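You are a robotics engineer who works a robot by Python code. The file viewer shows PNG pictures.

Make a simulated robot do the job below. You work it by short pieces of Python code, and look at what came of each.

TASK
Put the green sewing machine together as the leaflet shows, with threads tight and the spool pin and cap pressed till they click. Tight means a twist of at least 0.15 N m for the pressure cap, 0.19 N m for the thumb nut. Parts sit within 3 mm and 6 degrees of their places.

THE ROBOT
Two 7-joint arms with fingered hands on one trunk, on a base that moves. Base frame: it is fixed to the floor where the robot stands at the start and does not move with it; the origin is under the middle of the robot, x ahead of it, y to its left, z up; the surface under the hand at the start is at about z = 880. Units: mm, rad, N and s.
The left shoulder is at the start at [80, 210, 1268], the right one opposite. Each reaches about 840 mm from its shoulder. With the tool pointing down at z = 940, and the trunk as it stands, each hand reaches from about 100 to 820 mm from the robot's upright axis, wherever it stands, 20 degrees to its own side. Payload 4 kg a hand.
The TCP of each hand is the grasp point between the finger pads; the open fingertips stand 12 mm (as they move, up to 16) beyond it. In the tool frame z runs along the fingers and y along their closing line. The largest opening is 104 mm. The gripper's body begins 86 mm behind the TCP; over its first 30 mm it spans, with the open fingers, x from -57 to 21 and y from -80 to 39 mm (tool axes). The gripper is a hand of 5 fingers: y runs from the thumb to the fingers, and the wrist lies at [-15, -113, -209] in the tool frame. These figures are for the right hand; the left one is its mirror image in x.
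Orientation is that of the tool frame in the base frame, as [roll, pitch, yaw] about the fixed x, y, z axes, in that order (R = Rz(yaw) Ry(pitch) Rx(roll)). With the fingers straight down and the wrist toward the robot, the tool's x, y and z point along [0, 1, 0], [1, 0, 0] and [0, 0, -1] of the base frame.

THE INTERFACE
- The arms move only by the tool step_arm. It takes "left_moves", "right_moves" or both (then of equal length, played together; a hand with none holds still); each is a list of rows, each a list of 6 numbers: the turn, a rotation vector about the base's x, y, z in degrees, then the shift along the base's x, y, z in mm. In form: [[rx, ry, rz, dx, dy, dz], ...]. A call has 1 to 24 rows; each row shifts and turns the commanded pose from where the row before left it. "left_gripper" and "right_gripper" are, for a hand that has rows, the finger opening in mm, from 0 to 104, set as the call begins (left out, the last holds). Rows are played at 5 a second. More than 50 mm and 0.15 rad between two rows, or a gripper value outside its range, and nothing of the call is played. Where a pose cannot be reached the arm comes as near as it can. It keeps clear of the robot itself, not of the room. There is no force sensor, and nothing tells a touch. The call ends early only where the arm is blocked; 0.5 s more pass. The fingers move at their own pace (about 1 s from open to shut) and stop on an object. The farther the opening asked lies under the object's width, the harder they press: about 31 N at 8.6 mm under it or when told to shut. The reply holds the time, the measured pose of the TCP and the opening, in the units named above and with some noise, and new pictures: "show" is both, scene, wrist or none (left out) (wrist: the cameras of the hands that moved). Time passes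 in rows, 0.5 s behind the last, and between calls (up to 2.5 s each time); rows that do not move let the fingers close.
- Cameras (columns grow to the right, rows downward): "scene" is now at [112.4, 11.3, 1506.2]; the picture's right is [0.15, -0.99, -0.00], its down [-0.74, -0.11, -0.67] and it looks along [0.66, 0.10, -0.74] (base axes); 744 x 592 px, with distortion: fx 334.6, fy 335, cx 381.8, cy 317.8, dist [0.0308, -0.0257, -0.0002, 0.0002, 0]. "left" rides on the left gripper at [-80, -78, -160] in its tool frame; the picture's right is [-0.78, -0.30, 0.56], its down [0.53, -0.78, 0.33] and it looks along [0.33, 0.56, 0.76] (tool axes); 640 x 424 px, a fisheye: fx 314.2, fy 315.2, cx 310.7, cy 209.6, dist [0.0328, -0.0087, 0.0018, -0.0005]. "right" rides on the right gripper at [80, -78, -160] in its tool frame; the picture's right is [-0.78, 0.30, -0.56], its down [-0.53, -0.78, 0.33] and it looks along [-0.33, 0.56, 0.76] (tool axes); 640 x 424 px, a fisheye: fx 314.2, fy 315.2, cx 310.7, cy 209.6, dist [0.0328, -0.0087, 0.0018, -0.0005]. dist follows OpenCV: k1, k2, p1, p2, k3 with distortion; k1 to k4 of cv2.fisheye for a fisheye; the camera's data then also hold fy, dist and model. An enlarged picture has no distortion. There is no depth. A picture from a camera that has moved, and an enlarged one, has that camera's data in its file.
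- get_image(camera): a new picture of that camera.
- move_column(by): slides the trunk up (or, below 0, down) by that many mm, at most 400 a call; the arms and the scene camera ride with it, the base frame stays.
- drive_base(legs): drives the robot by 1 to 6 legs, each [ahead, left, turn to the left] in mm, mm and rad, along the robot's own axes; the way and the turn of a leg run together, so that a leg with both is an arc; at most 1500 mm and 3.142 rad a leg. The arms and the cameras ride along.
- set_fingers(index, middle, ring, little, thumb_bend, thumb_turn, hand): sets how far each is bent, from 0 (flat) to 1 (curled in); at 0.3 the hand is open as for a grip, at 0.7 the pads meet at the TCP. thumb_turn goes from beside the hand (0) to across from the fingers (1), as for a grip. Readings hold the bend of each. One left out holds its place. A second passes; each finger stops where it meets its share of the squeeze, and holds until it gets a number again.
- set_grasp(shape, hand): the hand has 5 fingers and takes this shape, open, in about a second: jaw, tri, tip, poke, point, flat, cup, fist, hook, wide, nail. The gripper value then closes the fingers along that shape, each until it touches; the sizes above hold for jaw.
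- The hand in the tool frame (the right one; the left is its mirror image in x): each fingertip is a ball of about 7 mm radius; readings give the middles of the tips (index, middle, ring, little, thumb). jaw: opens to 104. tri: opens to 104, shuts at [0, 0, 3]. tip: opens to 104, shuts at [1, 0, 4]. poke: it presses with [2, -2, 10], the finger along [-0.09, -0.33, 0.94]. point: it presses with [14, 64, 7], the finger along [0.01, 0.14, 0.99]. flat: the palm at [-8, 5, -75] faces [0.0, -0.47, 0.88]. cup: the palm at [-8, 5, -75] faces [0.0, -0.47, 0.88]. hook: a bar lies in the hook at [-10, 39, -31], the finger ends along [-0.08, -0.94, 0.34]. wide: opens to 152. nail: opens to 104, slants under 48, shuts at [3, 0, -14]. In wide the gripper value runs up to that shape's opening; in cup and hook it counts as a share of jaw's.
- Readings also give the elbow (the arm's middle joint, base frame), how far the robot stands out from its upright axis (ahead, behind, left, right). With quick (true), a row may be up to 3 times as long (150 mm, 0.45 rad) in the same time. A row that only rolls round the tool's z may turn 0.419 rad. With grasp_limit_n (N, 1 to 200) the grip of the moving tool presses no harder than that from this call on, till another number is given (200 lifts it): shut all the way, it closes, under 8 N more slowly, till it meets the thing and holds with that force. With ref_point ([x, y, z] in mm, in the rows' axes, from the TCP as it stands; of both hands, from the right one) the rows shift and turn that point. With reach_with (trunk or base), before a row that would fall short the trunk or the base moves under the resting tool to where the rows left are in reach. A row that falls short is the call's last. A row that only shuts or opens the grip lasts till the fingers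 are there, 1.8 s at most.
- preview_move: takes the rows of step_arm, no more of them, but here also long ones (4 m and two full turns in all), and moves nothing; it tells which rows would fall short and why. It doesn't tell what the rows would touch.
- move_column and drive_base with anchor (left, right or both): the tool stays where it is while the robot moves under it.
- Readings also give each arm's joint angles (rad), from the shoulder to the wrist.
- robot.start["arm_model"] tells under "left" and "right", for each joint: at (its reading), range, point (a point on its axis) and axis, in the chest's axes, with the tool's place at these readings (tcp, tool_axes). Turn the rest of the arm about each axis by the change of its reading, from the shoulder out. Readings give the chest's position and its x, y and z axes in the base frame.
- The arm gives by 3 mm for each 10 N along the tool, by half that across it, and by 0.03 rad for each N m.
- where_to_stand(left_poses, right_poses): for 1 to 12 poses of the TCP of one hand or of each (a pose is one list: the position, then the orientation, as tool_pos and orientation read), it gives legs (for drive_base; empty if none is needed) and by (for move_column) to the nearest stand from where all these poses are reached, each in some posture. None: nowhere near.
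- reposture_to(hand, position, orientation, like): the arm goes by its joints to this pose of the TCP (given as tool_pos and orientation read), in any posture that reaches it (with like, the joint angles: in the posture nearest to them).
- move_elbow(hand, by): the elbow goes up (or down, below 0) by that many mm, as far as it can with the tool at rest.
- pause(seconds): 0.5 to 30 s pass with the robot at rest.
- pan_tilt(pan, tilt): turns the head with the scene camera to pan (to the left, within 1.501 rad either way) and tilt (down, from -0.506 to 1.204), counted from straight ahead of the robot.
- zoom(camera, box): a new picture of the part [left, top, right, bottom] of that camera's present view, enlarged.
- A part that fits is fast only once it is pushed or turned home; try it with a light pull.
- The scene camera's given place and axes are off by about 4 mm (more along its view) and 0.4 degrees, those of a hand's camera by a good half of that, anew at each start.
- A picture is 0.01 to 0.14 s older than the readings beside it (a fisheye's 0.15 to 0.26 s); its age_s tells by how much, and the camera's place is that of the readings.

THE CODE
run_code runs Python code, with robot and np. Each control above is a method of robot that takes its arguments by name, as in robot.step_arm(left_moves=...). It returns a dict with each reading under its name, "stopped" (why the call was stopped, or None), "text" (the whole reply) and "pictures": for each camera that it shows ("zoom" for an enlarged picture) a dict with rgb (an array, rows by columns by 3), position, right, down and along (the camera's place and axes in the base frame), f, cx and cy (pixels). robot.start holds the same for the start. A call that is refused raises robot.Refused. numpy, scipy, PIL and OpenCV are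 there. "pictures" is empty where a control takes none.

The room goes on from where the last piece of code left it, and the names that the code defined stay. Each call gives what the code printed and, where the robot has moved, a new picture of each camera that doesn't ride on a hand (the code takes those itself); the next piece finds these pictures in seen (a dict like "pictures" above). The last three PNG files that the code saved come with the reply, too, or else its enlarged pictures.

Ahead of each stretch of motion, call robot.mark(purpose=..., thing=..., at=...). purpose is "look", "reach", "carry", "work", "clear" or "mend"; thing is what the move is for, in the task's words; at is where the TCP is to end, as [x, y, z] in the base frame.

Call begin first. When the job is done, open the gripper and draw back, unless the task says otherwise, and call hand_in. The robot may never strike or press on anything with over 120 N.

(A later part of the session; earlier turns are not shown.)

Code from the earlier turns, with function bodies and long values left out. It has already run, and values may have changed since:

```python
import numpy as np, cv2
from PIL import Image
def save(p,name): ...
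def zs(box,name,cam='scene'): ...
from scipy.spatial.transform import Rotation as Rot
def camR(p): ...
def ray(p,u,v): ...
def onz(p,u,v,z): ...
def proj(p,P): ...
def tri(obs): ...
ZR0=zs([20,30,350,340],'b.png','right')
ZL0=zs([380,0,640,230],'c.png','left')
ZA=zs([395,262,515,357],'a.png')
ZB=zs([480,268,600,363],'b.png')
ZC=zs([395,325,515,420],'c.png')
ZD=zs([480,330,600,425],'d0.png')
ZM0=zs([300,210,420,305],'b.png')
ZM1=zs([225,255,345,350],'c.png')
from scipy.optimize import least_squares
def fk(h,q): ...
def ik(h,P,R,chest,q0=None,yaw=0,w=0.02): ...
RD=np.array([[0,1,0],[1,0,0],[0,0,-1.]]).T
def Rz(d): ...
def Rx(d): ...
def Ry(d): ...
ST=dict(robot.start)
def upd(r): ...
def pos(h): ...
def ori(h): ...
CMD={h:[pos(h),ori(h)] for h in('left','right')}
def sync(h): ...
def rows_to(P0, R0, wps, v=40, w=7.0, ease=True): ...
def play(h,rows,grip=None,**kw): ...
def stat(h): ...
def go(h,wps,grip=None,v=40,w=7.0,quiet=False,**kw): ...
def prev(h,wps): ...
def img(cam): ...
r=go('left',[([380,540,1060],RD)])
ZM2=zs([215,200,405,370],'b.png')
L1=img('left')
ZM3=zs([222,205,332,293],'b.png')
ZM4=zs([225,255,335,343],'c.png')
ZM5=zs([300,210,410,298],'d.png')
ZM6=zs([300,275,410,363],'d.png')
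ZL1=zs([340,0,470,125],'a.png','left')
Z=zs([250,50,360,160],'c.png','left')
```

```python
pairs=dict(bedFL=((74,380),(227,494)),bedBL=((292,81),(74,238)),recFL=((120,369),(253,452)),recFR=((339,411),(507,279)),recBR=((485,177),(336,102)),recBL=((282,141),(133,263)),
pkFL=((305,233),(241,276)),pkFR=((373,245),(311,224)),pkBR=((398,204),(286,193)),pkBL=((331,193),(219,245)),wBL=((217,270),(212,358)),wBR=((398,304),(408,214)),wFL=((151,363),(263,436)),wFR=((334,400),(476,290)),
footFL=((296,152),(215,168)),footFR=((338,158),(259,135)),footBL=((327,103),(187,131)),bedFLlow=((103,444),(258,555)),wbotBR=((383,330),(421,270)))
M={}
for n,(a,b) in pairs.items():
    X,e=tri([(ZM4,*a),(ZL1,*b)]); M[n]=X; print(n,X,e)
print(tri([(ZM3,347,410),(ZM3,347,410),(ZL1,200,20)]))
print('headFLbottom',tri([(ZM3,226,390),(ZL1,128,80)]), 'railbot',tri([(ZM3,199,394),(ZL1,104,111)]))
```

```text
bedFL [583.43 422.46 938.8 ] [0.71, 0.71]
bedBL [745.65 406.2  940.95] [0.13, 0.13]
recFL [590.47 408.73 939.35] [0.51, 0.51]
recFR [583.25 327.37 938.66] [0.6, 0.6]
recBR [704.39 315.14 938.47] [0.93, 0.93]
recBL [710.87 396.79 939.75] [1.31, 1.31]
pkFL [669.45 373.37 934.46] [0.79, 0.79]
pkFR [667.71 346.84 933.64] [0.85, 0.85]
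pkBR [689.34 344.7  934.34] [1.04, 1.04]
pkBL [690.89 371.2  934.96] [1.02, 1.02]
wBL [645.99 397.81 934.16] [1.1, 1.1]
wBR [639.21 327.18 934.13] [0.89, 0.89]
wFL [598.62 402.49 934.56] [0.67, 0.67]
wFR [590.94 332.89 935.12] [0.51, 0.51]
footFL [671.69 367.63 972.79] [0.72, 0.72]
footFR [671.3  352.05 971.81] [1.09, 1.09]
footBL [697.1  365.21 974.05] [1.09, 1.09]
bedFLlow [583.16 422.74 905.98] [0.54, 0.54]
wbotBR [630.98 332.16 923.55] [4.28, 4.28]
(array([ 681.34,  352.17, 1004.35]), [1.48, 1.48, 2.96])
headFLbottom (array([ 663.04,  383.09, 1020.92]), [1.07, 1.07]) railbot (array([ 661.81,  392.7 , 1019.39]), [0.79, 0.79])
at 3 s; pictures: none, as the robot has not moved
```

```python
def Rt(yaw,tilt=0,pitch=0):
    # yaw: tool y azimuth; tilt about tool y (right hand: + lifts the little-finger side); pitch about tool x
    return Rz(yaw)@RD@Ry(tilt)@Rx(pitch)
print(Rt(90,30))
poses={'well':([619,365,925],Rt(84.4,-25)),'well0':([619,365,925],Rt(84.4,25)),'dog':([679,359,945],Rt(84.4,-60)),
'race':([515,-310,908],Rt(40,-25)),'dogp':([680,-10,908],Rt(45,-60)),'np':([762,-146,905],Rt(70,-55)),'sl':([625,-320,915],Rt(80,-20)),
'boss':([685,360,1160],Rt(45)),'boss2':([685,360,1160],Rt(-20)),'boss3':([685,360,1160],Rt(120)),'disc':([809,-53,903],Rt(10)),'redpin':([766,-341,940],Rt(0)),'spool':([665,150,1260],Rt(30)),
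'wheel':([660,40,1085],np.array([[0,0,1],[1,0,0],[0,1,0.]]).T),'wheel2':([660,40,1085],np.array([[1,0,0],[0,0,-1],[0,1,0.]]).T),'wheel3':([660,40,1085],np.array([[-1,0,0],[0,0,1],[0,1,0.]]).T)}
for chest,yaw in [((100,100,1268),0),((130,130,1268),0),((130,130,1200),0),((130,160,1200),0),((130,80,1200),0.2)]:
    print(chest,yaw)
    for n,(P,R) in poses.items():
        best=None
        for q0 in ([0.9,1.28,-0.67,1.96,1.04,-1.9,0.55],[0,1.2,-0.8,1.2,1,-1,0],[0,1.2,-1.2,1.2,-1,1,0]):
            q,e=ik('right',P,R,np.array(chest,float),np.array(q0),yaw)
            if best is None or e<best[1]-0.3: best=(q,e)
            if e<0.5:break
        print('  ',n,round(best[1],1),best[0])
```

```text
[[-0.87  0.   -0.5 ]
 [ 0.    1.    0.  ]
 [ 0.5   0.   -0.87]]
(100, 100, 1268) 0
   well 0.0 [-0.41  1.11 -1.2   0.82  0.8  -0.77 -0.37]
   well0 46.5 [-0.59  1.3  -0.11  0.04  0.9  -1.19 -0.95]
   dog 0.0 [-0.41  1.1  -1.49  0.84 -0.06 -0.64  0.21]
   race 0.0 [ 1.42  0.2  -0.68  1.81  0.7  -1.44 -1.46]
   dogp 0.0 [ 0.53  0.46 -1.36  1.5  -0.59 -0.97 -0.01]
   np 0.0 [ 0.84  0.61 -1.06  1.24  1.   -0.55 -1.71]
   sl 0.0 [ 1.09  0.9  -0.86  0.99  1.34 -1.51 -1.9 ]
   boss 0.0 [-0.62  1.63 -0.72  0.29  0.74 -1.2   0.03]
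   boss2 33.5 [-0.9   1.7   0.15  0.04 -0.76 -1.45  1.21]
   boss3 77.8 [-0.59  1.7   0.56  0.04  0.09 -1.52 -1.46]
   disc 0.0 [ 0.27  1.06 -0.99  0.73  0.71 -0.89  0.19]
   redpin 0.0 [ 0.64  1.03 -0.46  0.71  0.62 -1.07 -0.39]
   spool 0.0 [ 0.04  1.67 -0.91  1.14  1.04 -1.64  0.42]
   wheel 0.0 [ 0.55  0.4  -0.54  1.45  1.62 -0.95  0.27]
   wheel2 0.0 [ 0.38  0.88 -0.46  1.18  1.32 -1.75  1.95]
   wheel3 0.0 [ 0.24  0.88 -0.63  0.37  2.69 -1.81 -1.87]
(130, 130, 1268) 0
   well 0.0 [-0.26  1.04 -1.26  1.08  0.69 -0.85 -0.25]
   well0 14.8 [-0.56  1.28 -0.36  0.04  1.15 -1.25 -0.97]
   dog 0.0 [-0.27  1.05 -1.56  1.09 -0.11 -0.77  0.23]
   race 0.0 [ 1.48  0.2  -0.6   1.8   0.76 -1.52 -1.58]
   dogp 0.0 [ 0.71  0.14 -1.22  1.64 -0.68 -0.78 -0.33]
   np 0.0 [ 1.01  0.55 -1.1   1.34  1.06 -0.62 -1.83]
   sl 0.0 [ 1.18  0.9  -0.85  1.    1.35 -1.57 -1.96]
   boss 0.0 [-0.42  1.53 -0.89  0.73  0.86 -1.34  0.22]
   boss2 0.9 [-0.9   1.72 -0.14  0.04 -0.47 -1.54  1.21]
   boss3 45.7 [-0.58  1.71  0.52  0.04  0.13 -1.6  -1.45]
   disc 0.0 [ 0.41  0.94 -0.93  0.94  0.62 -0.98  0.15]
   redpin 0.0 [ 0.71  0.97 -0.41  0.8   0.61 -1.14 -0.46]
   spool 0.0 [ 0.15  1.64 -0.88  1.33  1.09 -1.7   0.49]
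   wheel 0.0 [ 0.7   0.32 -0.56  1.54  1.61 -1.06  0.28]
   wheel2 0.0 [ 0.49  0.81 -0.49  1.3   1.36 -1.81  1.96]
   wheel3 0.0 [ 0.41  0.76 -0.66  0.6   2.65 -1.77 -1.79]
(130, 130, 1200) 0
   well 0.0 [-0.23  1.22 -1.33  1.17  0.83 -0.94 -0.18]
   well0 3.7 [-0.56  1.4  -0.47  0.04  1.23 -1.35 -0.88]
   dog 0.0 [-0.23  1.2  -1.57  1.22  0.09 -0.87  0.14]
   race 0.0 [ 1.51  0.37 -0.66  1.9   0.85 -1.64 -1.36]
   dogp 0.0 [ 0.74  0.43 -1.42  1.8  -0.46 -1.09 -0.26]
   np 0.0 [ 1.04  0.67 -1.12  1.48  0.97 -0.73 -1.58]
   sl 0.0 [ 1.18  0.98 -0.81  1.1   1.39 -1.67 -1.83]
   boss 0.0 [-0.48  1.68 -0.82  0.58  0.86 -1.42  0.15]
   boss2 12.7 [-0.9   1.83 -0.05  0.04 -0.55 -1.6   1.14]
   boss3 56.9 [-0.57  1.81  0.49  0.04  0.16 -1.66 -1.39]
   disc 0.0 [ 0.44  1.05 -0.95  1.04  0.68 -1.13  0.2 ]
   redpin 0.0 [ 0.7   1.06 -0.35  0.87  0.58 -1.3  -0.41]
   spool 0.0 [ 0.03  1.75 -0.72  1.15  1.01 -1.84  0.38]
   wheel 0.0 [ 0.62  0.41 -0.46  1.66  1.51 -1.09  0.53]
   wheel2 0.0 [ 0.41  0.93 -0.34  1.33  1.36 -1.93  2.1 ]
   wheel3 0.0 [ 0.4   0.72 -0.46  0.86  2.51 -1.64 -1.57]
(130, 160, 1200) 0
   well 0.0 [-0.13  1.17 -1.32  1.28  0.81 -0.98 -0.21]
   well0 0.0 [-0.42  1.31 -0.81  0.28  1.53 -1.38 -0.79]
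   dog 0.0 [-0.12  1.15 -1.55  1.33  0.06 -0.88  0.08]
   race 0.0 [ 1.48  0.43 -0.59  1.81  0.89 -1.65 -1.42]
   dogp 0.0 [ 0.85  0.29 -1.34  1.84 -0.43 -0.97 -0.47]
   np 0.0 [ 1.09  0.71 -1.13  1.44  1.1  -0.73 -1.68]
   sl 0.0 [ 1.17  1.04 -0.8   0.97  1.41 -1.68 -1.91]
   boss 0.0 [-0.37  1.64 -0.85  0.74  0.91 -1.46  0.18]
   boss2 0.0 [-0.77  1.82 -1.19  0.2   0.62 -1.68  1.18]
   boss3 45.1 [-0.54  1.82  0.56  0.04  0.09 -1.71 -1.42]
   disc 0.0 [ 0.47  1.03 -0.88  1.03  0.68 -1.14  0.1 ]
   redpin 0.0 [ 0.71  1.11 -0.31  0.75  0.59 -1.27 -0.5 ]
   spool 0.0 [ 0.11  1.74 -0.7   1.2   1.05 -1.86  0.36]
   wheel 0.0 [ 0.67  0.44 -0.44  1.63  1.56 -1.16  0.5 ]
   wheel2 0.0 [ 0.46  0.94 -0.33  1.3   1.38 -1.98  2.06]
   wheel3 0.0 [ 0.46  0.75 -0.48  0.82  2.54 -1.69 -1.55]
(130, 80, 1200) 0.2
   well 0.0 [-0.13  1.19 -1.3   1.19  0.73 -1.   -0.07]
   well0 0.0 [-0.34  1.32 -0.85  0.28  1.56 -1.29 -0.7 ]
   dog 0.0 [-0.14  1.19 -1.56  1.22  0.06 -0.97  0.18]
   race 0.0 [ 1.59  0.18 -0.4   2.07  0.78 -1.79 -1.47]
   dogp 0.0 [ 0.93  0.46 -1.61  1.88 -0.55 -1.25 -0.12]
   np 0.0 [ 1.38  0.6  -1.29  1.67  0.83 -0.74 -1.43]
   sl 0.0 [ 1.47  0.83 -0.78  1.36  1.32 -1.75 -1.74]
   boss 0.0 [-0.33  1.68 -0.9   0.66  0.88 -1.44  0.28]
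   boss2 13.7 [-0.79  1.83  0.08  0.04 -0.71 -1.65  1.21]
   boss3 44.9 [-0.45  1.82  0.58  0.04  0.06 -1.65 -1.33]
   disc 0.0 [ 0.55  0.85 -0.7   1.26  0.43 -1.29  0.19]
   redpin 0.0 [ 1.02  0.93 -0.51  1.18  0.63 -1.38 -0.28]
   spool 0.0 [ 0.17  1.75 -0.73  1.24  1.01 -1.9   0.52]
   wheel 0.0 [ 0.81  0.27 -0.49  1.84  1.41 -1.08  0.59]
   wheel2 0.0 [ 0.54  0.81 -0.28  1.54  1.32 -1.96  2.23]
   wheel3 0.0 [ 0.54  0.54 -0.35  1.11  2.4  -1.56 -1.51]
at 3 s; pictures: none, as the robot has not moved
```

```python
ZT1=[zs(b,'t.png') for b in ([395,262,515,357],[480,268,600,363],[395,325,515,420],[480,330,600,425])]
robot.mark(purpose='reach',thing='stand in front of the sewing machine and tray',at=[565,-101,1197])
r=upd(robot.drive_base(legs=[[115,170,0]]))
r=upd(robot.pan_tilt(pan=-0.2,tilt=0.87))
print(r['text'])
sync('left');sync('right')
S2=img('scene')
print({k:(v if k!='rgb' else v.shape) for k,v in S2.items()})
```

```text
clock: 6.7
left_tool_pos: [491.1, 707.5, 1061.1]
left_orientation: [-3.14, 0.0, 1.567]
left_finger_gap: 103.8
left_shape: jaw
left_bend: [0.3, 0.3, 0.3, 0.3, 0.3, 0.97]
left_fingertips: [[-6.2, 57.0, 3.4], [11.0, 58.9, 4.6], [27.5, 59.6, 0.2], [42.7, 57.4, -19.4], [-0.1, -58.9, 1.7]]
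left_joint angles: [1.67, 1.009, -0.883, 1.59, 1.185, -1.566, -0.407]
left_elbow: [153.1, 622.6, 1094.3]
right_tool_pos: [563.5, -106.9, 1197.4]
right_orientation: [-3.139, 0.0, 1.567]
right_finger_gap: 103.7
right_shape: jaw
right_bend: [0.3, 0.3, 0.3, 0.3, 0.3, 0.97]
right_fingertips: [[6.2, 57.7, 2.4], [-11.3, 59.9, 4.3], [-28.0, 59.0, -0.5], [-42.8, 56.7, -20.0], [0.0, -59.5, 1.7]]
right_joint angles: [0.908, 1.278, -0.665, 1.955, 1.04, -2.014, 0.546]
right_elbow: [354.9, -274.2, 1165.1]
trunk travel left (down, up): [-642.0, 198.0]
robot x, y, heading: [110.0, 168.6, -0.002]
stands out: [528.0, 270.0, 604.0, 516.0]
chest position: [115.0, 167.3, 1266.9]
chest axes: [[1.0, -0.003, -0.0019], [0.003, 1.0, -0.0006], [0.0019, 0.0006, 1.0]]
head pan, tilt: [-0.199, 0.869]
{'position': array([ 220.9,  151.6, 1503.5]), 'right': array([-0.2 , -0.98,  0.  ]), 'down': array([-0.75,  0.15, -0.64]), 'along': array([ 0.63, -0.13, -0.76]), 'f': 334.6, 'cx': 381.8, 'cy': 317.8, 'fy': 335.0, 'dist': array([ 0.03, -0.03, -0.  ,  0.  ,  0.  ]), 'model': 'radial', 'age_s': 0.034, 'rgb': (592, 744, 3)}
at 7 s; pictures: scene, t.png
```

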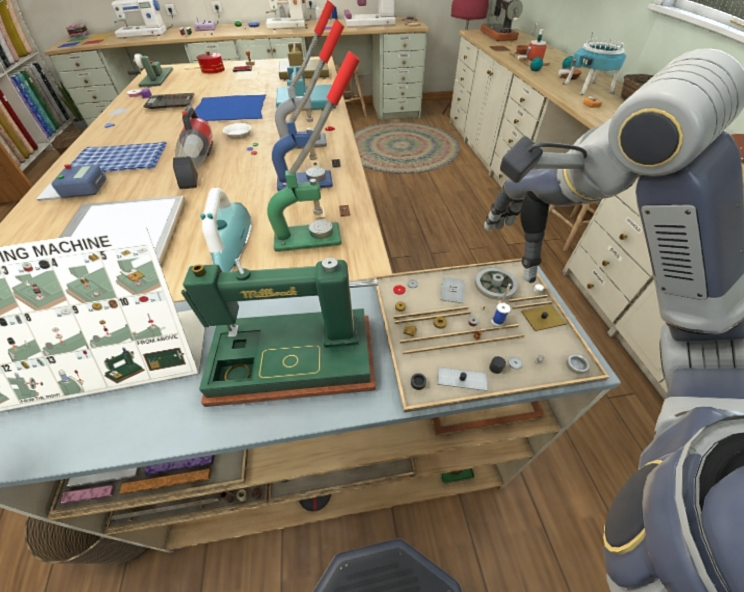

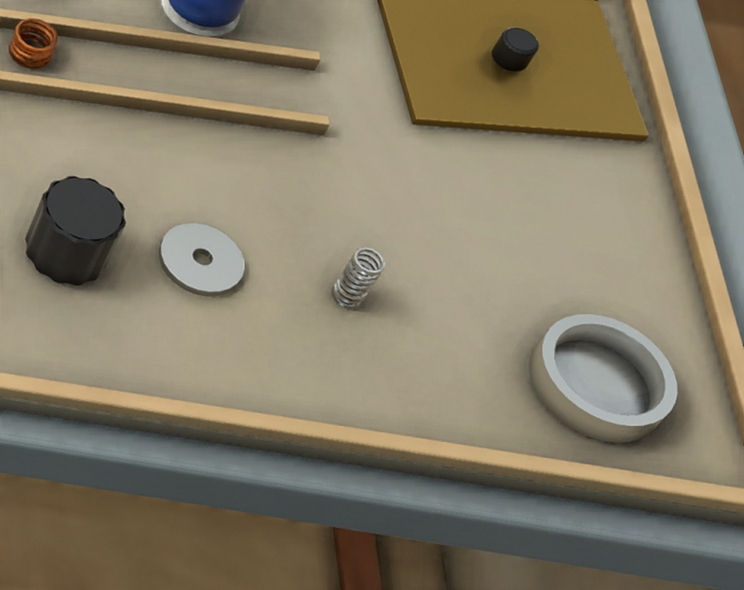

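```python
for i in range(3):
    p=img('right'); print(p['position'],p['along']*100, img('scene')['position'])
FULL={'scene':(744,592),'left':(640,424),'right':(640,424)}
def zat(cam,P,half=None,name=None):
    p=img(cam); u,v=proj(p,P)[0]; W,H=FULL[cam]
    if cam=='scene': hw=half or 62; hh=hw*592/744
    else: hw=hh=half or 50
    u=np.clip(u,hw,W-hw); v=np.clip(v,hh,H-hh)
    z=robot.zoom(camera=cam,box=[float(u-hw),float(v-hh),float(u+hw),float(v+hh)])['pictures']['zoom']
    z['cam']=cam; z['tool']={h:(pos(h),ori(h)) for h in('left','right')}
    if name: save(z,name)
    return z
A1=zat('scene',[640,365,940],name='a.png')
A2=zat('scene',[685,330,1110],name='b.png')
A3=zat('scene',[665,110,1100],name='c.png')
A4=zat('scene',[620,170,940])
print(A1['f'],A1['position'],A2['position'])
```

```text
[ 484.4  -24.9 1357.3] [ 55.34 -33.69 -76.18] [ 220.9  151.6 1503.5]
[ 484.4  -24.9 1357.3] [ 55.34 -33.69 -76.18] [ 220.9  151.6 1503.5]
[ 484.4  -24.9 1357.3] [ 55.34 -33.69 -76.18] [ 220.9  151.6 1503.5]
2009.6 [ 220.9  151.6 1503.5] [ 220.9  151.6 1503.5]
at 7 s; pictures: a.png, b.png, c.png
```

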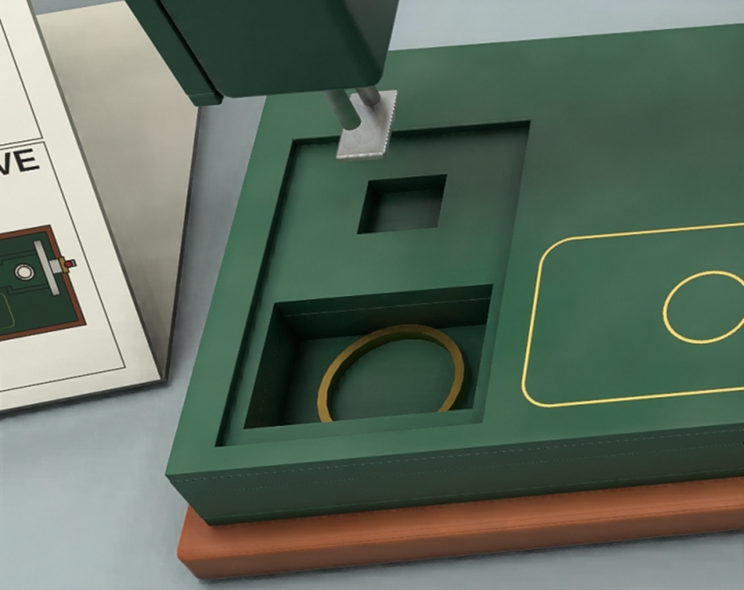

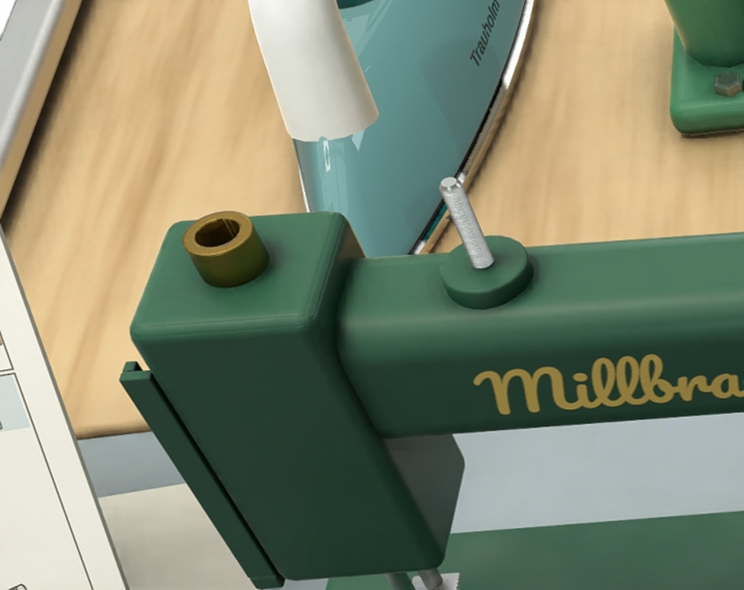

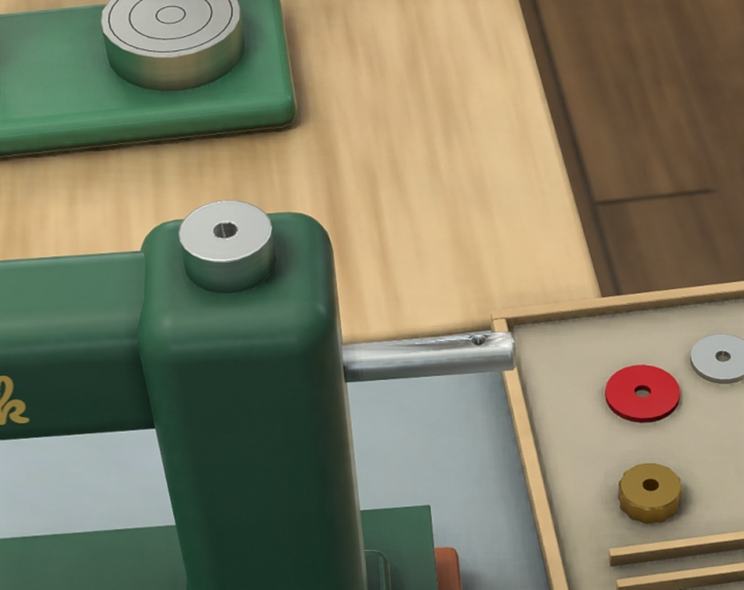

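```python
B1=zat('scene',[730,-70,900],name='a.png')
B2=zat('scene',[700,-270,910],name='b.png')
B3=zat('scene',[545,-70,900])
B4=zat('scene',[545,-260,900],name='c.png')
```

```text
at 7 s; pictures: a.png, b.png, c.png
```

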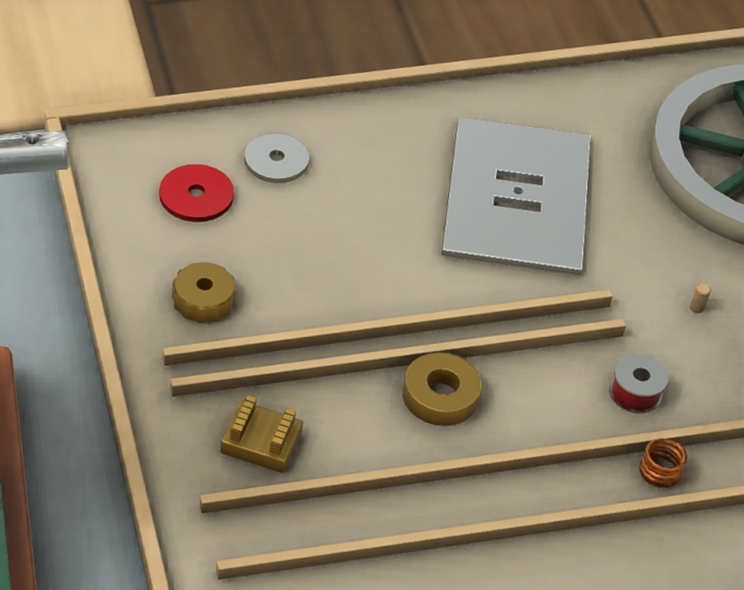

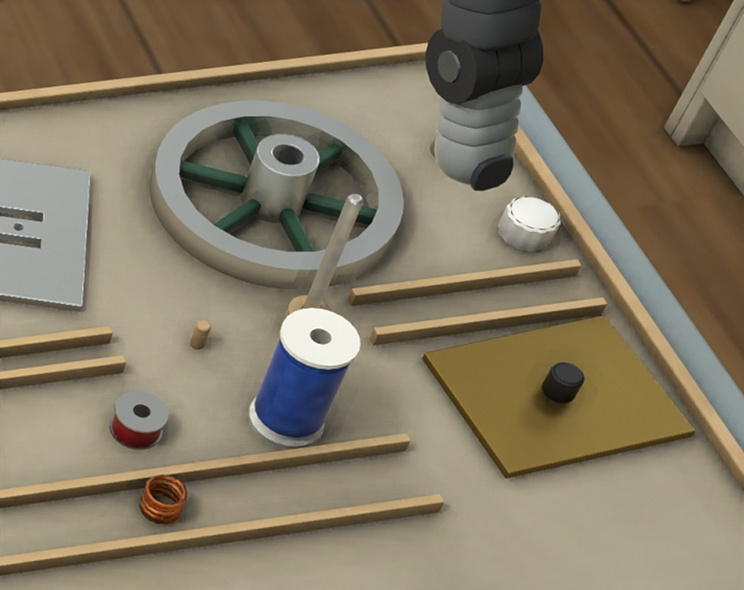

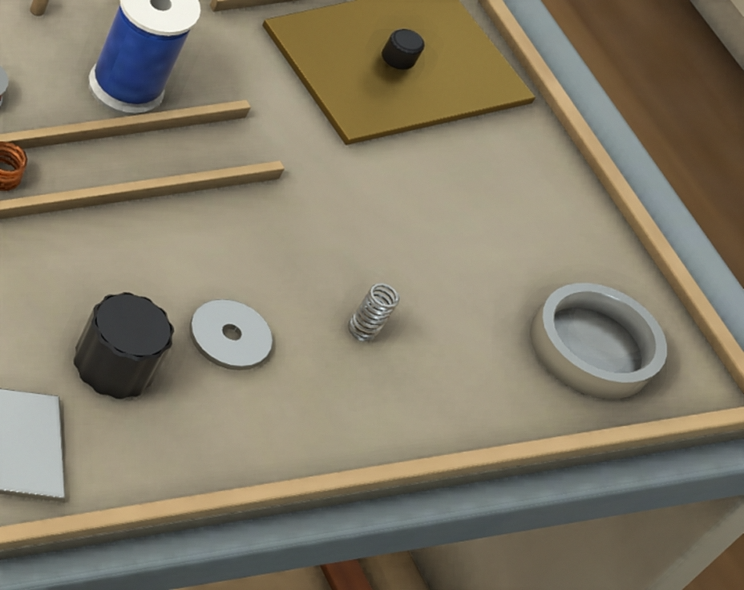

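```python
R1=img('right'); save(R1,'a.png')
C1=zat('right',[740,-40,900],half=55,name='b.png')
C3=zat('right',[545,-70,900],half=60,name='c.png')
C4=zat('right',[545,-260,900],half=55)
C2=zat('right',[700,-270,900],half=55)
C5=zat('right',[665,110,1100],half=55)
```

```text
at 7 s; pictures: a.png, b.png, c.png
```

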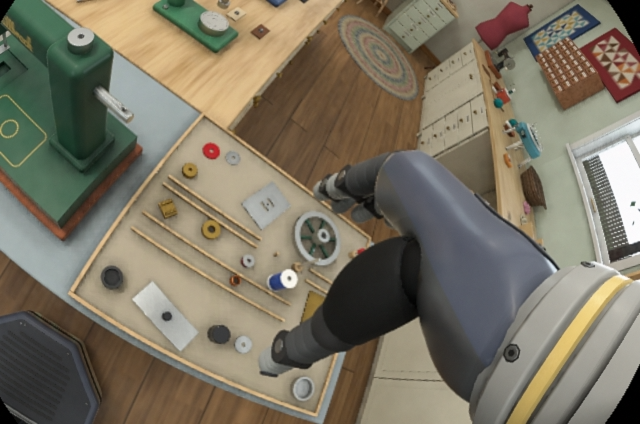

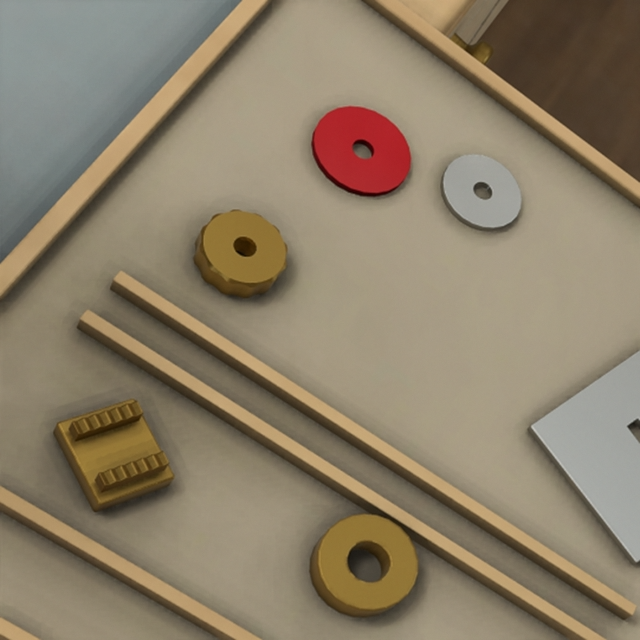

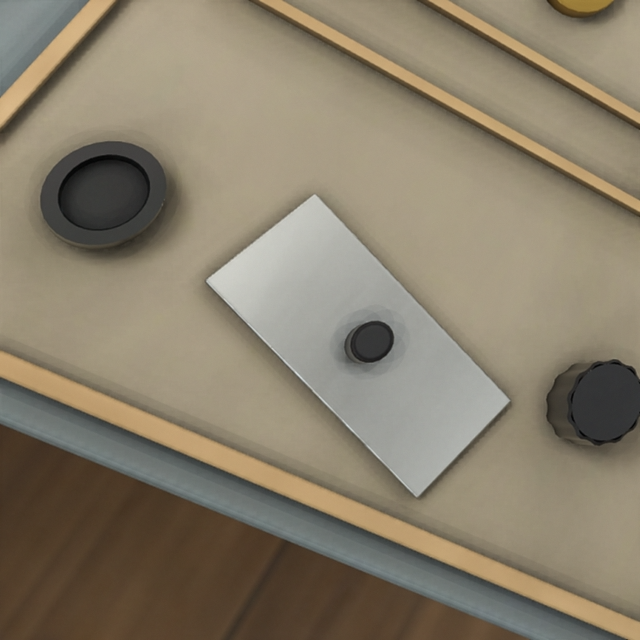

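```python
save(C4,'a.png');save(C2,'b.png');save(C5,'c.png')
```

```text
at 7 s; pictures: a.png, b.png, c.png
```

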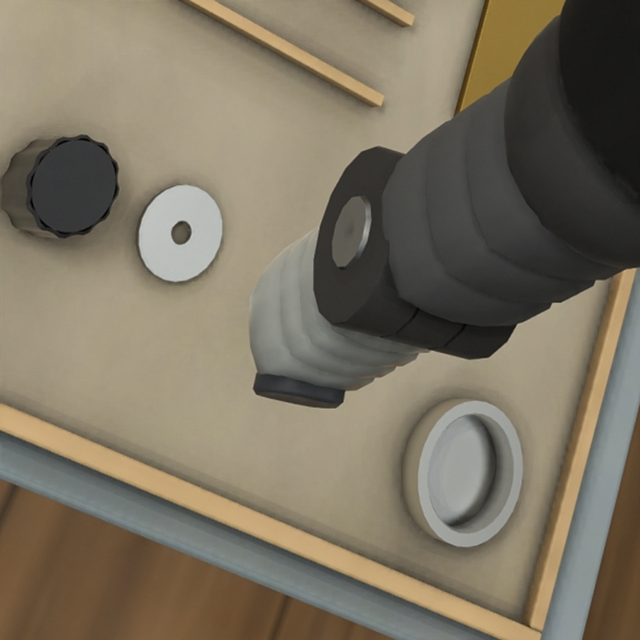

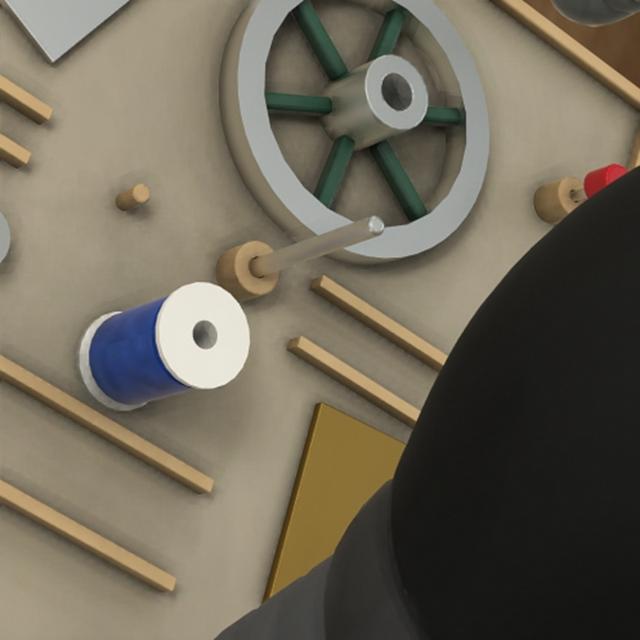

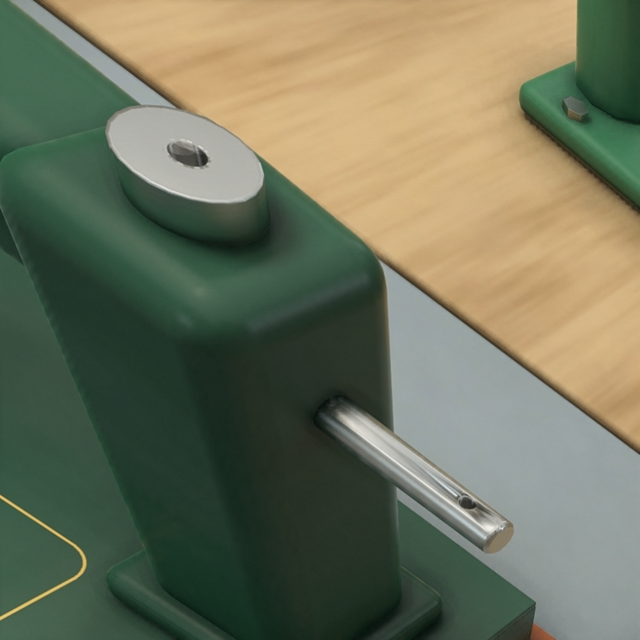

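```python
def tag(p,cam,ep,Rc=None):
    p['cam']=cam;p['ep']=(cam,ep)
    p['Rc']=camR(p) if cam=='scene' else Rc
    # orthonormalise
    U,_,Vt=np.linalg.svd(camR(p)); p['R0']=U@Vt; p['t0']=np.array(p['position'],float); return p
for p in (ZA,ZB,ZC,ZD,ZM0,ZM1): tag(p,'scene',0)
for p in (ZM2,ZM3,ZM4,ZM5,ZM6,*ZT1): tag(p,'scene',3.3)
tag(ZR0,'right',0,RD); tag(ZL1,'left',3.3,RD); tag(ZL0,'left',0,RD)
for p in (A1,A2,A3,A4,B1,B2,B3,B4): tag(p,'scene',6.7)
for p in (C1,C2,C3,C4,C5): tag(p,'right',6.7,ori('right'))
CAL={c:np.zeros(6) for c in('scene','left','right')}; EP={}
def pose(p,cal=None,ep=None):
    cal=cal or CAL; ep=EP if ep is None else ep
    c=cal[p['cam']]; e=ep.get(p['ep'],np.zeros(6)); Rc=p['Rc']
    R=Rot.from_rotvec(Rc@c[3:]/1000+e[3:]/1000).as_matrix()@p['R0']
    return p['t0']+Rc@c[:3]+e[:3],R
def pj(p,P,cal=None,ep=None):
    t,R=pose(p,cal,ep); X=(np.atleast_2d(P)-t)@R
    return np.c_[X[:,0]/X[:,2]*p['f']+p['cx'],X[:,1]/X[:,2]*p['f']+p['cy']]
def ry(p,u,v):
    t,R=pose(p); d=R@np.array([(u-p['cx'])/p['f'],(v-p['cy'])/p['f'],1]); return t,d/np.linalg.norm(d)
def oz(p,u,v,z):
    o,d=ry(p,u,v); return o+d*(z-o[2])/d[2]
def tr(obs):
    A=np.zeros((3,3));b=np.zeros(3);rs=[]
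    for p,u,v in obs:
        o,d=ry(p,u,v);M=np.eye(3)-np.outer(d,d);A+=M;b+=M@o;rs.append((o,d))
    X=np.linalg.solve(A,b)
    return X,[round(float(np.linalg.norm(np.cross(X-o,d))),2) for o,d in rs]
OBS=dict(
felt=[(ZA,209,116),(ZR0,389,178),(B1,196,190),(C1,362,149),(A3,642,390)],
disc1=[(ZA,300,103),(ZR0,420,192),(B1,277,155),(C1,482,190)],
nut=[(ZA,176,195),(ZR0,356,190),(B1,204,284),(C1,244,246)],
collar=[(ZA,367,335),(ZR0,384,261),(B1,443,381),(C1,368,561)],
nph=[(ZA,525,190),(ZR0,464,254),(B1,518,190)],
npc=[(ZA,424,227),(ZR0,430,247),(B1,442,251),(C1,530,428)],
bobbin=[(ZA,567,380),(ZR0,434,305),(B1,641,374)],
spool=[(ZB,236,307),(ZR0,482,325),(B2,320,336),(C2,204,334)],
wheel=[(ZB,301,145),(ZR0,538,294),(B2,288,154),(C2,396,92)],
pin=[(ZB,318,183),(B2,355,199),(C2,375,225)],
disc2=[(ZD,200,257),(ZR0,414,406),(B4,231,332),(C4,180,233)],
fp1=[(ZC,206,263),(ZR0,240,327),(C3,206,282)],fp2=[(ZC,481,378),(ZR0,311,403),(C3,417,496),(B4,65,497)],
fp3=[(ZC,249,181),(ZR0,281,309),(C3,316,194)],fp4=[(ZC,517,293),(ZR0,347,382),(C3,511,402),(B4,59,396)],
slBL=[(ZB,374,373),(B2,423,355),(C2,319,403)],
sock=[(ZM0,328,123),(A3,225,230),(C5,188,153)],shole=[(ZM0,541,282),(A3,478,340),(C5,467,502)],
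bedBR=[(ZM0,536,470),(A3,430,506),(C5,534,601)],
boss=[(ZM3,218,48),(A2,217,232)],stud=[(ZM3,405,42),(A2,449,183)])
a1=dict(bedFL=(165,475),recFL=(215,446),recFR=(483,422),recBR=(530,121),recBL=(292,139),pkFL=(357,234),pkFR=(438,228),pkBR=(447,174),pkBL=(368,181),wBL=(274,302),wBR=(493,284),wFL=(244,429),footFL=(336,157),footFR=(383,153),bedFLlow=(211,525))
for n,(a,b) in pairs.items():
    if n in('wbotBR',):continue
    OBS[n]=[(ZM4,*a),(ZL1,*b)]+([(A1,*a1[n])] if n in a1 else [])
PT={}
def BA(verbose=True):
    names=list(OBS); eps=sorted({o[0]['ep'] for n in names for o in OBS[n]},key=str); cams=list(CAL)
    X0=np.array([PT.get(n,tr(OBS[n])[0]) for n in names])
    def un(x):
        cal={c:x[6*i:6*i+6] for i,c in enumerate(cams)}; k=18
        ep={e:x[k+6*i:k+6*i+6] for i,e in enumerate(eps)}; k+=6*len(eps)
        return cal,ep,x[k:].reshape(-1,3)
    pics={}
    for i,n in enumerate(names):
        for p,u,v in OBS[n]: pics.setdefault(id(p),[p,[],[]]); pics[id(p)][1].append(i); pics[id(p)][2].append((u,v))
    def f(x):
        cal,ep,X=un(x); res=[]
        for p,ii,uv in pics.values(): res.append((pj(p,X[ii],cal,ep)-np.array(uv)).ravel()/1.0)
        for c in cams: res.append(cal[c]/(np.array([3,3,4,5,5,5]) if c=='scene' else np.array([2,2,2,3,3,3])))
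        for e in eps:
            k=2.0 if e[1]<6 else 1.0
            res.append(ep[e]/(np.array([0.6*k*k,0.6*k*k,0.5,0.8,0.8,0.8*k])))
        return np.concatenate(res)
    x0=np.r_[np.concatenate([CAL[c] for c in cams]),np.concatenate([EP.get(e,np.zeros(6)) for e in eps]),X0.ravel()]
    s=least_squares(f,x0,loss='soft_l1',f_scale=2.0)
    cal,ep,X=un(s.x); CAL.update(cal); EP.update(ep)
    for n,x in zip(names,X): PT[n]=x
    if verbose:
        for c in cams: print(c,CAL[c])
        for e in eps: print(e,EP[e])
        for n in names: print(n,PT[n],[round(float(np.linalg.norm(pj(p,PT[n])[0]-(u,v))),1) for p,u,v in OBS[n]])
BA()
```

```text
scene [ 0.24 -0.54  1.41 -2.02  0.81  1.33]
left [ 0.41 -0.1  -0.85  0.65 -0.42  0.07]
right [-0.21 -0.36  0.73 -0.97 -2.27 -0.76]
('left', 3.3) [-0.14  0.59  0.05 -0.03  0.05 -0.02]
('right', 0) [-0.1  -0.23  0.04  0.03 -0.12 -0.01]
('right', 6.7) [-0.03 -0.   -0.09 -0.18  0.05  0.06]
('scene', 0) [ 0.49  0.42 -0.07 -0.08 -0.11  0.71]
('scene', 3.3) [-0.51 -0.74  0.06 -0.07 -0.24  0.12]
('scene', 6.7) [ 0.04  0.    0.    0.27  0.33 -0.25]
felt [800.96 -14.55 898.97] [0.6, 0.7, 0.0, 0.0, 0.8]
disc1 [813.82 -53.18 899.88] [0.1, 0.8, 0.5, 0.5]
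nut [743.02  -3.4  905.03] [0.3, 1.0, 0.3, 0.2]
collar [675.42 -81.68 905.24] [0.3, 2.1, 0.6, 0.3]
nph [ 771.77 -147.15  900.5 ] [0.4, 2.2, 0.5]
npc [ 747.75 -106.29  896.62] [0.6, 1.5, 0.8, 0.5]
bobbin [ 661.91 -156.71  906.79] [0.4, 1.6, 0.3]
spool [ 654.23 -215.79  944.82] [0.3, 0.4, 0.1, 0.3]
wheel [ 769.19 -261.08  922.85] [0.5, 0.8, 0.3, 0.6]
pin [ 697.67 -242.86  968.85] [0.3, 0.2, 0.4]
disc2 [ 540.19 -204.03  897.81] [0.4, 0.2, 0.7, 0.3]
fp1 [525.47 -28.56 896.16] [0.6, 0.4, 0.5]
fp2 [ 492.05 -120.46  897.84] [1.0, 0.5, 0.9, 1.0]
fp3 [562.52 -41.81 896.27] [0.4, 0.5, 0.6]
fp4 [ 528.12 -134.11  897.45] [0.7, 0.4, 0.6, 0.9]
slBL [ 672.76 -282.79  897.76] [0.2, 0.3, 0.3]
sock [ 659.46  148.61 1134.71] [0.5, 0.2, 0.1]
shole [ 652.45   79.66 1085.9 ] [0.3, 0.2, 0.1]
bedBR [716.98  89.02 942.59] [0.5, 1.1, 1.1]
boss [ 686.11  358.99 1137.35] [0.4, 0.3]
stud [ 677.99  293.86 1149.88] [0.2, 0.2]
bedFL [586.15 422.84 935.59] [0.6, 0.6, 0.9]
bedBL [749.01 406.06 938.07] [2.7, 2.2]
recFL [593.31 408.84 936.06] [0.6, 0.2, 0.3]
recFR [585.31 326.67 935.92] [0.5, 0.3, 0.8]
recBR [706.67 314.56 936.04] [0.4, 0.2, 0.4]
recBL [714.49 396.8  936.58] [0.7, 1.3, 0.8]
pkFL [672.09 373.1  931.56] [0.1, 0.4, 0.4]
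pkFR [669.95 346.33 930.87] [0.6, 0.7, 1.3]
pkBR [692.11 344.18 931.48] [0.5, 0.3, 0.4]
pkBL [694.   370.92 931.95] [0.4, 0.4, 0.5]
wBL [648.94 397.98 931.16] [0.6, 1.4, 1.1]
wBR [641.5  326.58 931.46] [0.4, 0.2, 0.1]
wFL [601.1  402.55 931.45] [0.5, 0.1, 0.5]
wFR [593.04 332.33 932.48] [0.4, 0.4]
footFL [674.67 367.29 970.18] [1.1, 0.4, 0.6]
footFR [673.71 351.86 969.6 ] [0.9, 0.9, 1.6]
footBL [699.88 364.89 971.53] [0.2, 0.2]
bedFLlow [586.24 422.83 901.78] [1.4, 0.5, 2.0]
at 7 s; pictures: none, as the robot has not moved
```

```python
LEVEL=[['bedFL','bedBL','recFL','recFR','recBR','recBL','bedBR'],['pkFL','pkFR','pkBR','pkBL','wBL','wBR','wFL','wFR'],['fp1','fp2','fp3','fp4'],['disc1','disc2'],['nph','npc']]
def BA(verbose=True):
    names=list(OBS); eps=sorted({o[0]['ep'] for n in names for o in OBS[n]},key=str); cams=list(CAL)
    X0=np.array([PT[n] if n in PT else tr(OBS[n])[0] for n in names])
    def un(x):
        cal={c:x[6*i:6*i+6] for i,c in enumerate(cams)}; k=18
        ep={e:x[k+6*i:k+6*i+6] for i,e in enumerate(eps)}; k+=6*len(eps)
        return cal,ep,x[k:].reshape(-1,3)
    pics={}
    for i,n in enumerate(names):
        for p,u,v in OBS[n]: pics.setdefault(id(p),[p,[],[]]); pics[id(p)][1].append(i); pics[id(p)][2].append((u,v))
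    lv=[[names.index(n) for n in g] for g in LEVEL]
    def f(x):
        cal,ep,X=un(x); res=[]
        for p,ii,uv in pics.values(): res.append((pj(p,X[ii],cal,ep)-np.array(uv)).ravel()/1.0)
        for c in cams: res.append(cal[c]/(np.array([3,3,4,5,5,5]) if c=='scene' else np.array([2,2,2,3,3,3])))
        for e in eps:
            k=2.0 if e[1]<6 else 1.0
            res.append(ep[e]/(np.array([0.5*k*k,0.5*k*k,0.4,0.8,0.8,0.8*k])))
        for g in lv: res.append((X[g,2]-X[g,2].mean())/0.1)
        return np.concatenate(res)
    x0=np.r_[np.concatenate([CAL[c] for c in cams]),np.concatenate([EP.get(e,np.zeros(6)) for e in eps]),X0.ravel()]
    s=least_squares(f,x0,loss='soft_l1',f_scale=2.0,max_nfev=40)
    cal,ep,X=un(s.x); CAL.update(cal); EP.update(ep)
    for n,x in zip(names,X): PT[n]=x
    for c in cams: print(c,CAL[c])
    if verbose:
        for e in eps: print(e,EP[e])
        for n in names: print(n,PT[n],[round(float(np.linalg.norm(pj(p,PT[n])[0]-(u,v))),1) for p,u,v in OBS[n]])
BA()
from scipy.ndimage import map_coordinates, gaussian_filter
def circ(c,r,ax=(0,0,1),n=72,a0=0,a1=360):
    ax=np.array(ax,float);ax/=np.linalg.norm(ax); e1=np.array([1.,0,0]) if abs(ax[0])<0.9 else np.array([0,1.,0]); e1=e1-ax*(e1@ax); e1/=np.linalg.norm(e1); e2=np.cross(ax,e1)
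    a=np.radians(np.linspace(a0,a1,n)); return np.array(c)+r*(np.outer(np.cos(a),e1)+np.outer(np.sin(a),e2))
def poly(pts,n=12,closed=True):
    pts=list(pts); out=[]
    for a,b in zip(pts,pts[1:]+(pts[:1] if closed else [])): out.append(np.linspace(a,b,n))
    return np.vstack(out)
def draw(p,curves,name,crop=None,scale=1,pts=(),col=None):
    im=p['rgb'].copy(); x0=y0=0
    if crop is not None:
        x0,y0,x1,y1=[int(v) for v in crop]; x0=max(x0,0);y0=max(y0,0); im=im[y0:y1,x0:x1]
    if scale!=1: im=cv2.resize(im,None,fx=scale,fy=scale,interpolation=cv2.INTER_CUBIC)
    im=np.ascontiguousarray(im)
    cols=[(255,0,255),(0,255,255),(255,255,0),(255,80,0),(0,255,0),(80,120,255)]
    for i,c in enumerate(curves):
        uv=(pj(p,c)-(x0,y0)+0.5)*scale-0.5
        for q in uv: cv2.circle(im,(int(q[0]*16),int(q[1]*16)),12,cols[i%6],-1,cv2.LINE_AA,4)
    for P in pts:
        q=(pj(p,P)[0]-(x0,y0)+0.5)*scale-0.5; cv2.drawMarker(im,(int(round(q[0])),int(round(q[1]))),(255,0,0),cv2.MARKER_CROSS,10,1)
    if name: Image.fromarray(im).save(name)
    return im
def edgefit(model,x0,pics,rng=(6,4,3,2.5),prior=None,minG=4,mask=None):
    # model(x,k)-> list of 3D curves for picture k
    x=np.array(x0,float); ims=[gaussian_filter(p['rgb'].astype(float),(0.8,0.8,0)) for p in pics]
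    for R_ in rng:
        T=[]
        for k,p in enumerate(pics):
            for j,c in enumerate(model(x,k)):
                uv=pj(p,c); t=np.gradient(uv,axis=0); t/=np.linalg.norm(t,axis=1)[:,None]+1e-9; nn=np.c_[-t[:,1],t[:,0]]
                s=np.arange(-R_-0.5,R_+0.51,0.25); Q=uv[:,None,:]+s[None,:,None]*nn[:,None,:]
                I=np.stack([map_coordinates(ims[k][...,ch],[Q[...,1],Q[...,0]],order=1,mode='nearest') for ch in range(3)],-1)
                G=np.linalg.norm(I[:,4:]-I[:,:-4],axis=2); ss=s[2:-2]; i=(G*np.exp(-0.5*(ss/(1.2*R_))**2)).argmax(1); g=G[np.arange(len(i)),i]
                H,W=ims[k].shape[:2]
                ok=(g>minG)&(i>0)&(i<len(ss)-1)&(uv[:,0]>2)&(uv[:,0]<W-3)&(uv[:,1]>2)&(uv[:,1]<H-3)
                if mask is not None: ok&=mask(k,uv)
                T.append((k,j,uv+ss[i][:,None]*nn,nn,ok))
        def f(x):
            ms=[model(x,k) for k in range(len(pics))]
            res=[((pj(pics[k],ms[k][j])-q)*nn).sum(1)[ok] for k,j,q,nn,ok in T]
            if prior is not None: res.append((x-np.array(x0))/np.array(prior)*3)
            return np.concatenate(res)
        s=least_squares(f,x,loss='cauchy',f_scale=0.7); x=s.x
    print('fit',x,'med res',round(float(np.median(np.abs(s.fun))),2),'n',len(s.fun))
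    return x
X,e=tr([(ZD,608,370),(B4,604,333),(C4,472,473)]);print(X,e)
x=edgefit(lambda x,k:[circ(x[:3],x[3]),circ(x[:3],x[4])],[*X,22,17.5],[ZD,B4,C4],rng=(8,5,3,2))
RACE=x
draw(B4,[circ(x[:3],x[3]),circ(x[:3],x[4]),circ([x[0],x[1],894],x[3])],'a.png',crop=(500,260,700,420),scale=4)
x=edgefit(lambda x,k:[circ(x[:3],x[3],a0=-90,a1=90),circ(x[:3],x[4],a0=-90,a1=90)],[621,365,914,24.5,21.5],[A1,ZM4,ZL1],rng=(10,6,3,2))
for p,n in((A1,'b.png'),(ZL1,'c.png')): 
    u,v=pj(p,x[:3])[0]; draw(p,[circ(x[:3],x[3]),circ(x[:3],x[4])],n,crop=(u-130,v-110,u+130,v+90),scale=3)
```

```text
scene [-0.47 -0.41  1.03 -3.22  0.81  1.86]
left [ 0.1  -0.47 -1.83  1.09 -0.96 -0.26]
right [-0.49  0.27  1.75 -0.23 -1.72 -0.25]
('left', 3.3) [-0.47  0.1   0.07 -0.07  0.08  0.07]
('right', 0) [-0.61 -0.85  0.02 -0.03 -0.03 -0.3 ]
('right', 6.7) [ 0.05  0.02 -0.08 -0.09  0.02  0.09]
('scene', 0) [ 0.41  0.14 -0.06 -0.1   0.03  0.43]
('scene', 3.3) [ 0.22  0.31  0.08  0.05 -0.34  0.03]
('scene', 6.7) [-0.03 -0.   -0.03  0.18  0.36 -0.17]
felt [803.24 -14.62 894.99] [0.5, 0.7, 0.1, 0.1, 0.8]
disc1 [817.12 -53.62 894.78] [0.4, 1.1, 0.8, 0.3]
nut [744.89  -3.37 901.26] [0.2, 1.0, 0.3, 0.2]
collar [676.82 -82.04 901.61] [0.3, 2.1, 0.6, 0.3]
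nph [ 776.52 -148.95  893.76] [0.7, 2.8, 0.6]
npc [ 748.87 -106.61  893.74] [0.7, 1.7, 0.9, 0.6]
bobbin [ 663.25 -157.46  903.12] [0.3, 1.6, 0.3]
spool [ 655.41 -216.8   941.49] [0.3, 0.5, 0.2, 0.3]
wheel [ 771.04 -262.46  919.11] [0.5, 0.8, 0.3, 0.5]
pin [ 699.07 -244.03  965.59] [0.3, 0.0, 0.3]
disc2 [ 540.62 -204.75  894.77] [0.6, 0.1, 0.9, 0.2]
fp1 [525.83 -28.58 893.68] [1.1, 0.7, 0.5]
fp2 [ 492.61 -121.07  893.71] [1.7, 0.7, 0.9, 0.8]
fp3 [563.01 -41.89 893.68] [1.0, 0.2, 0.8]
fp4 [ 528.79 -134.71  893.7 ] [0.3, 0.6, 0.8, 1.0]
slBL [ 673.99 -284.16  894.09] [0.2, 0.4, 0.4]
sock [ 661.08  149.38 1132.44] [0.6, 0.3, 0.1]
shole [ 653.97   80.09 1083.33] [0.3, 0.1, 0.2]
bedBR [718.95  89.56 938.9 ] [0.7, 1.0, 1.1]
boss [ 683.22  358.77 1138.91] [0.4, 0.3]
stud [ 675.05  293.93 1151.4 ] [0.2, 0.2]
bedFL [583.11 422.16 938.88] [1.1, 0.9, 0.9]
bedBL [747.03 406.2  938.92] [2.0, 4.1]
recFL [590.54 408.38 938.9 ] [0.5, 0.2, 0.4]
recFR [582.51 326.69 938.89] [0.2, 0.6, 1.0]
recBR [703.18 314.62 938.88] [0.8, 0.5, 0.4]
recBL [711.45 396.49 938.91] [0.9, 1.4, 0.8]
pkFL [668.94 372.84 934.29] [0.2, 0.4, 0.4]
pkFR [666.25 346.14 934.26] [1.0, 1.4, 1.4]
pkBR [688.77 344.07 934.28] [0.3, 0.4, 0.5]
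pkBL [691.05 370.73 934.3 ] [0.7, 0.6, 0.4]
wBL [645.62 397.48 934.28] [0.9, 1.5, 1.1]
wBR [638.47 326.59 934.28] [0.3, 0.2, 0.2]
wFL [598.3  402.13 934.29] [0.6, 0.1, 0.6]
wFR [591.02 332.22 934.33] [1.6, 1.6]
footFL [671.62 367.07 972.62] [1.1, 0.4, 0.6]
footFR [670.67 351.73 972.03] [0.9, 0.9, 1.6]
footBL [696.73 364.68 973.9 ] [0.2, 0.2]
bedFLlow [583.4  422.24 904.95] [1.3, 0.5, 1.8]
[ 509.86 -328.29  902.47] [0.17, 0.5, 0.41]
fit [ 509.96 -327.76  903.1    20.4    16.77] med res 0.25 n 432
fit [618.49 364.59 915.06  23.66  23.66] med res 0.24 n 428
at 7 s; pictures: a.png, b.png, c.png
```

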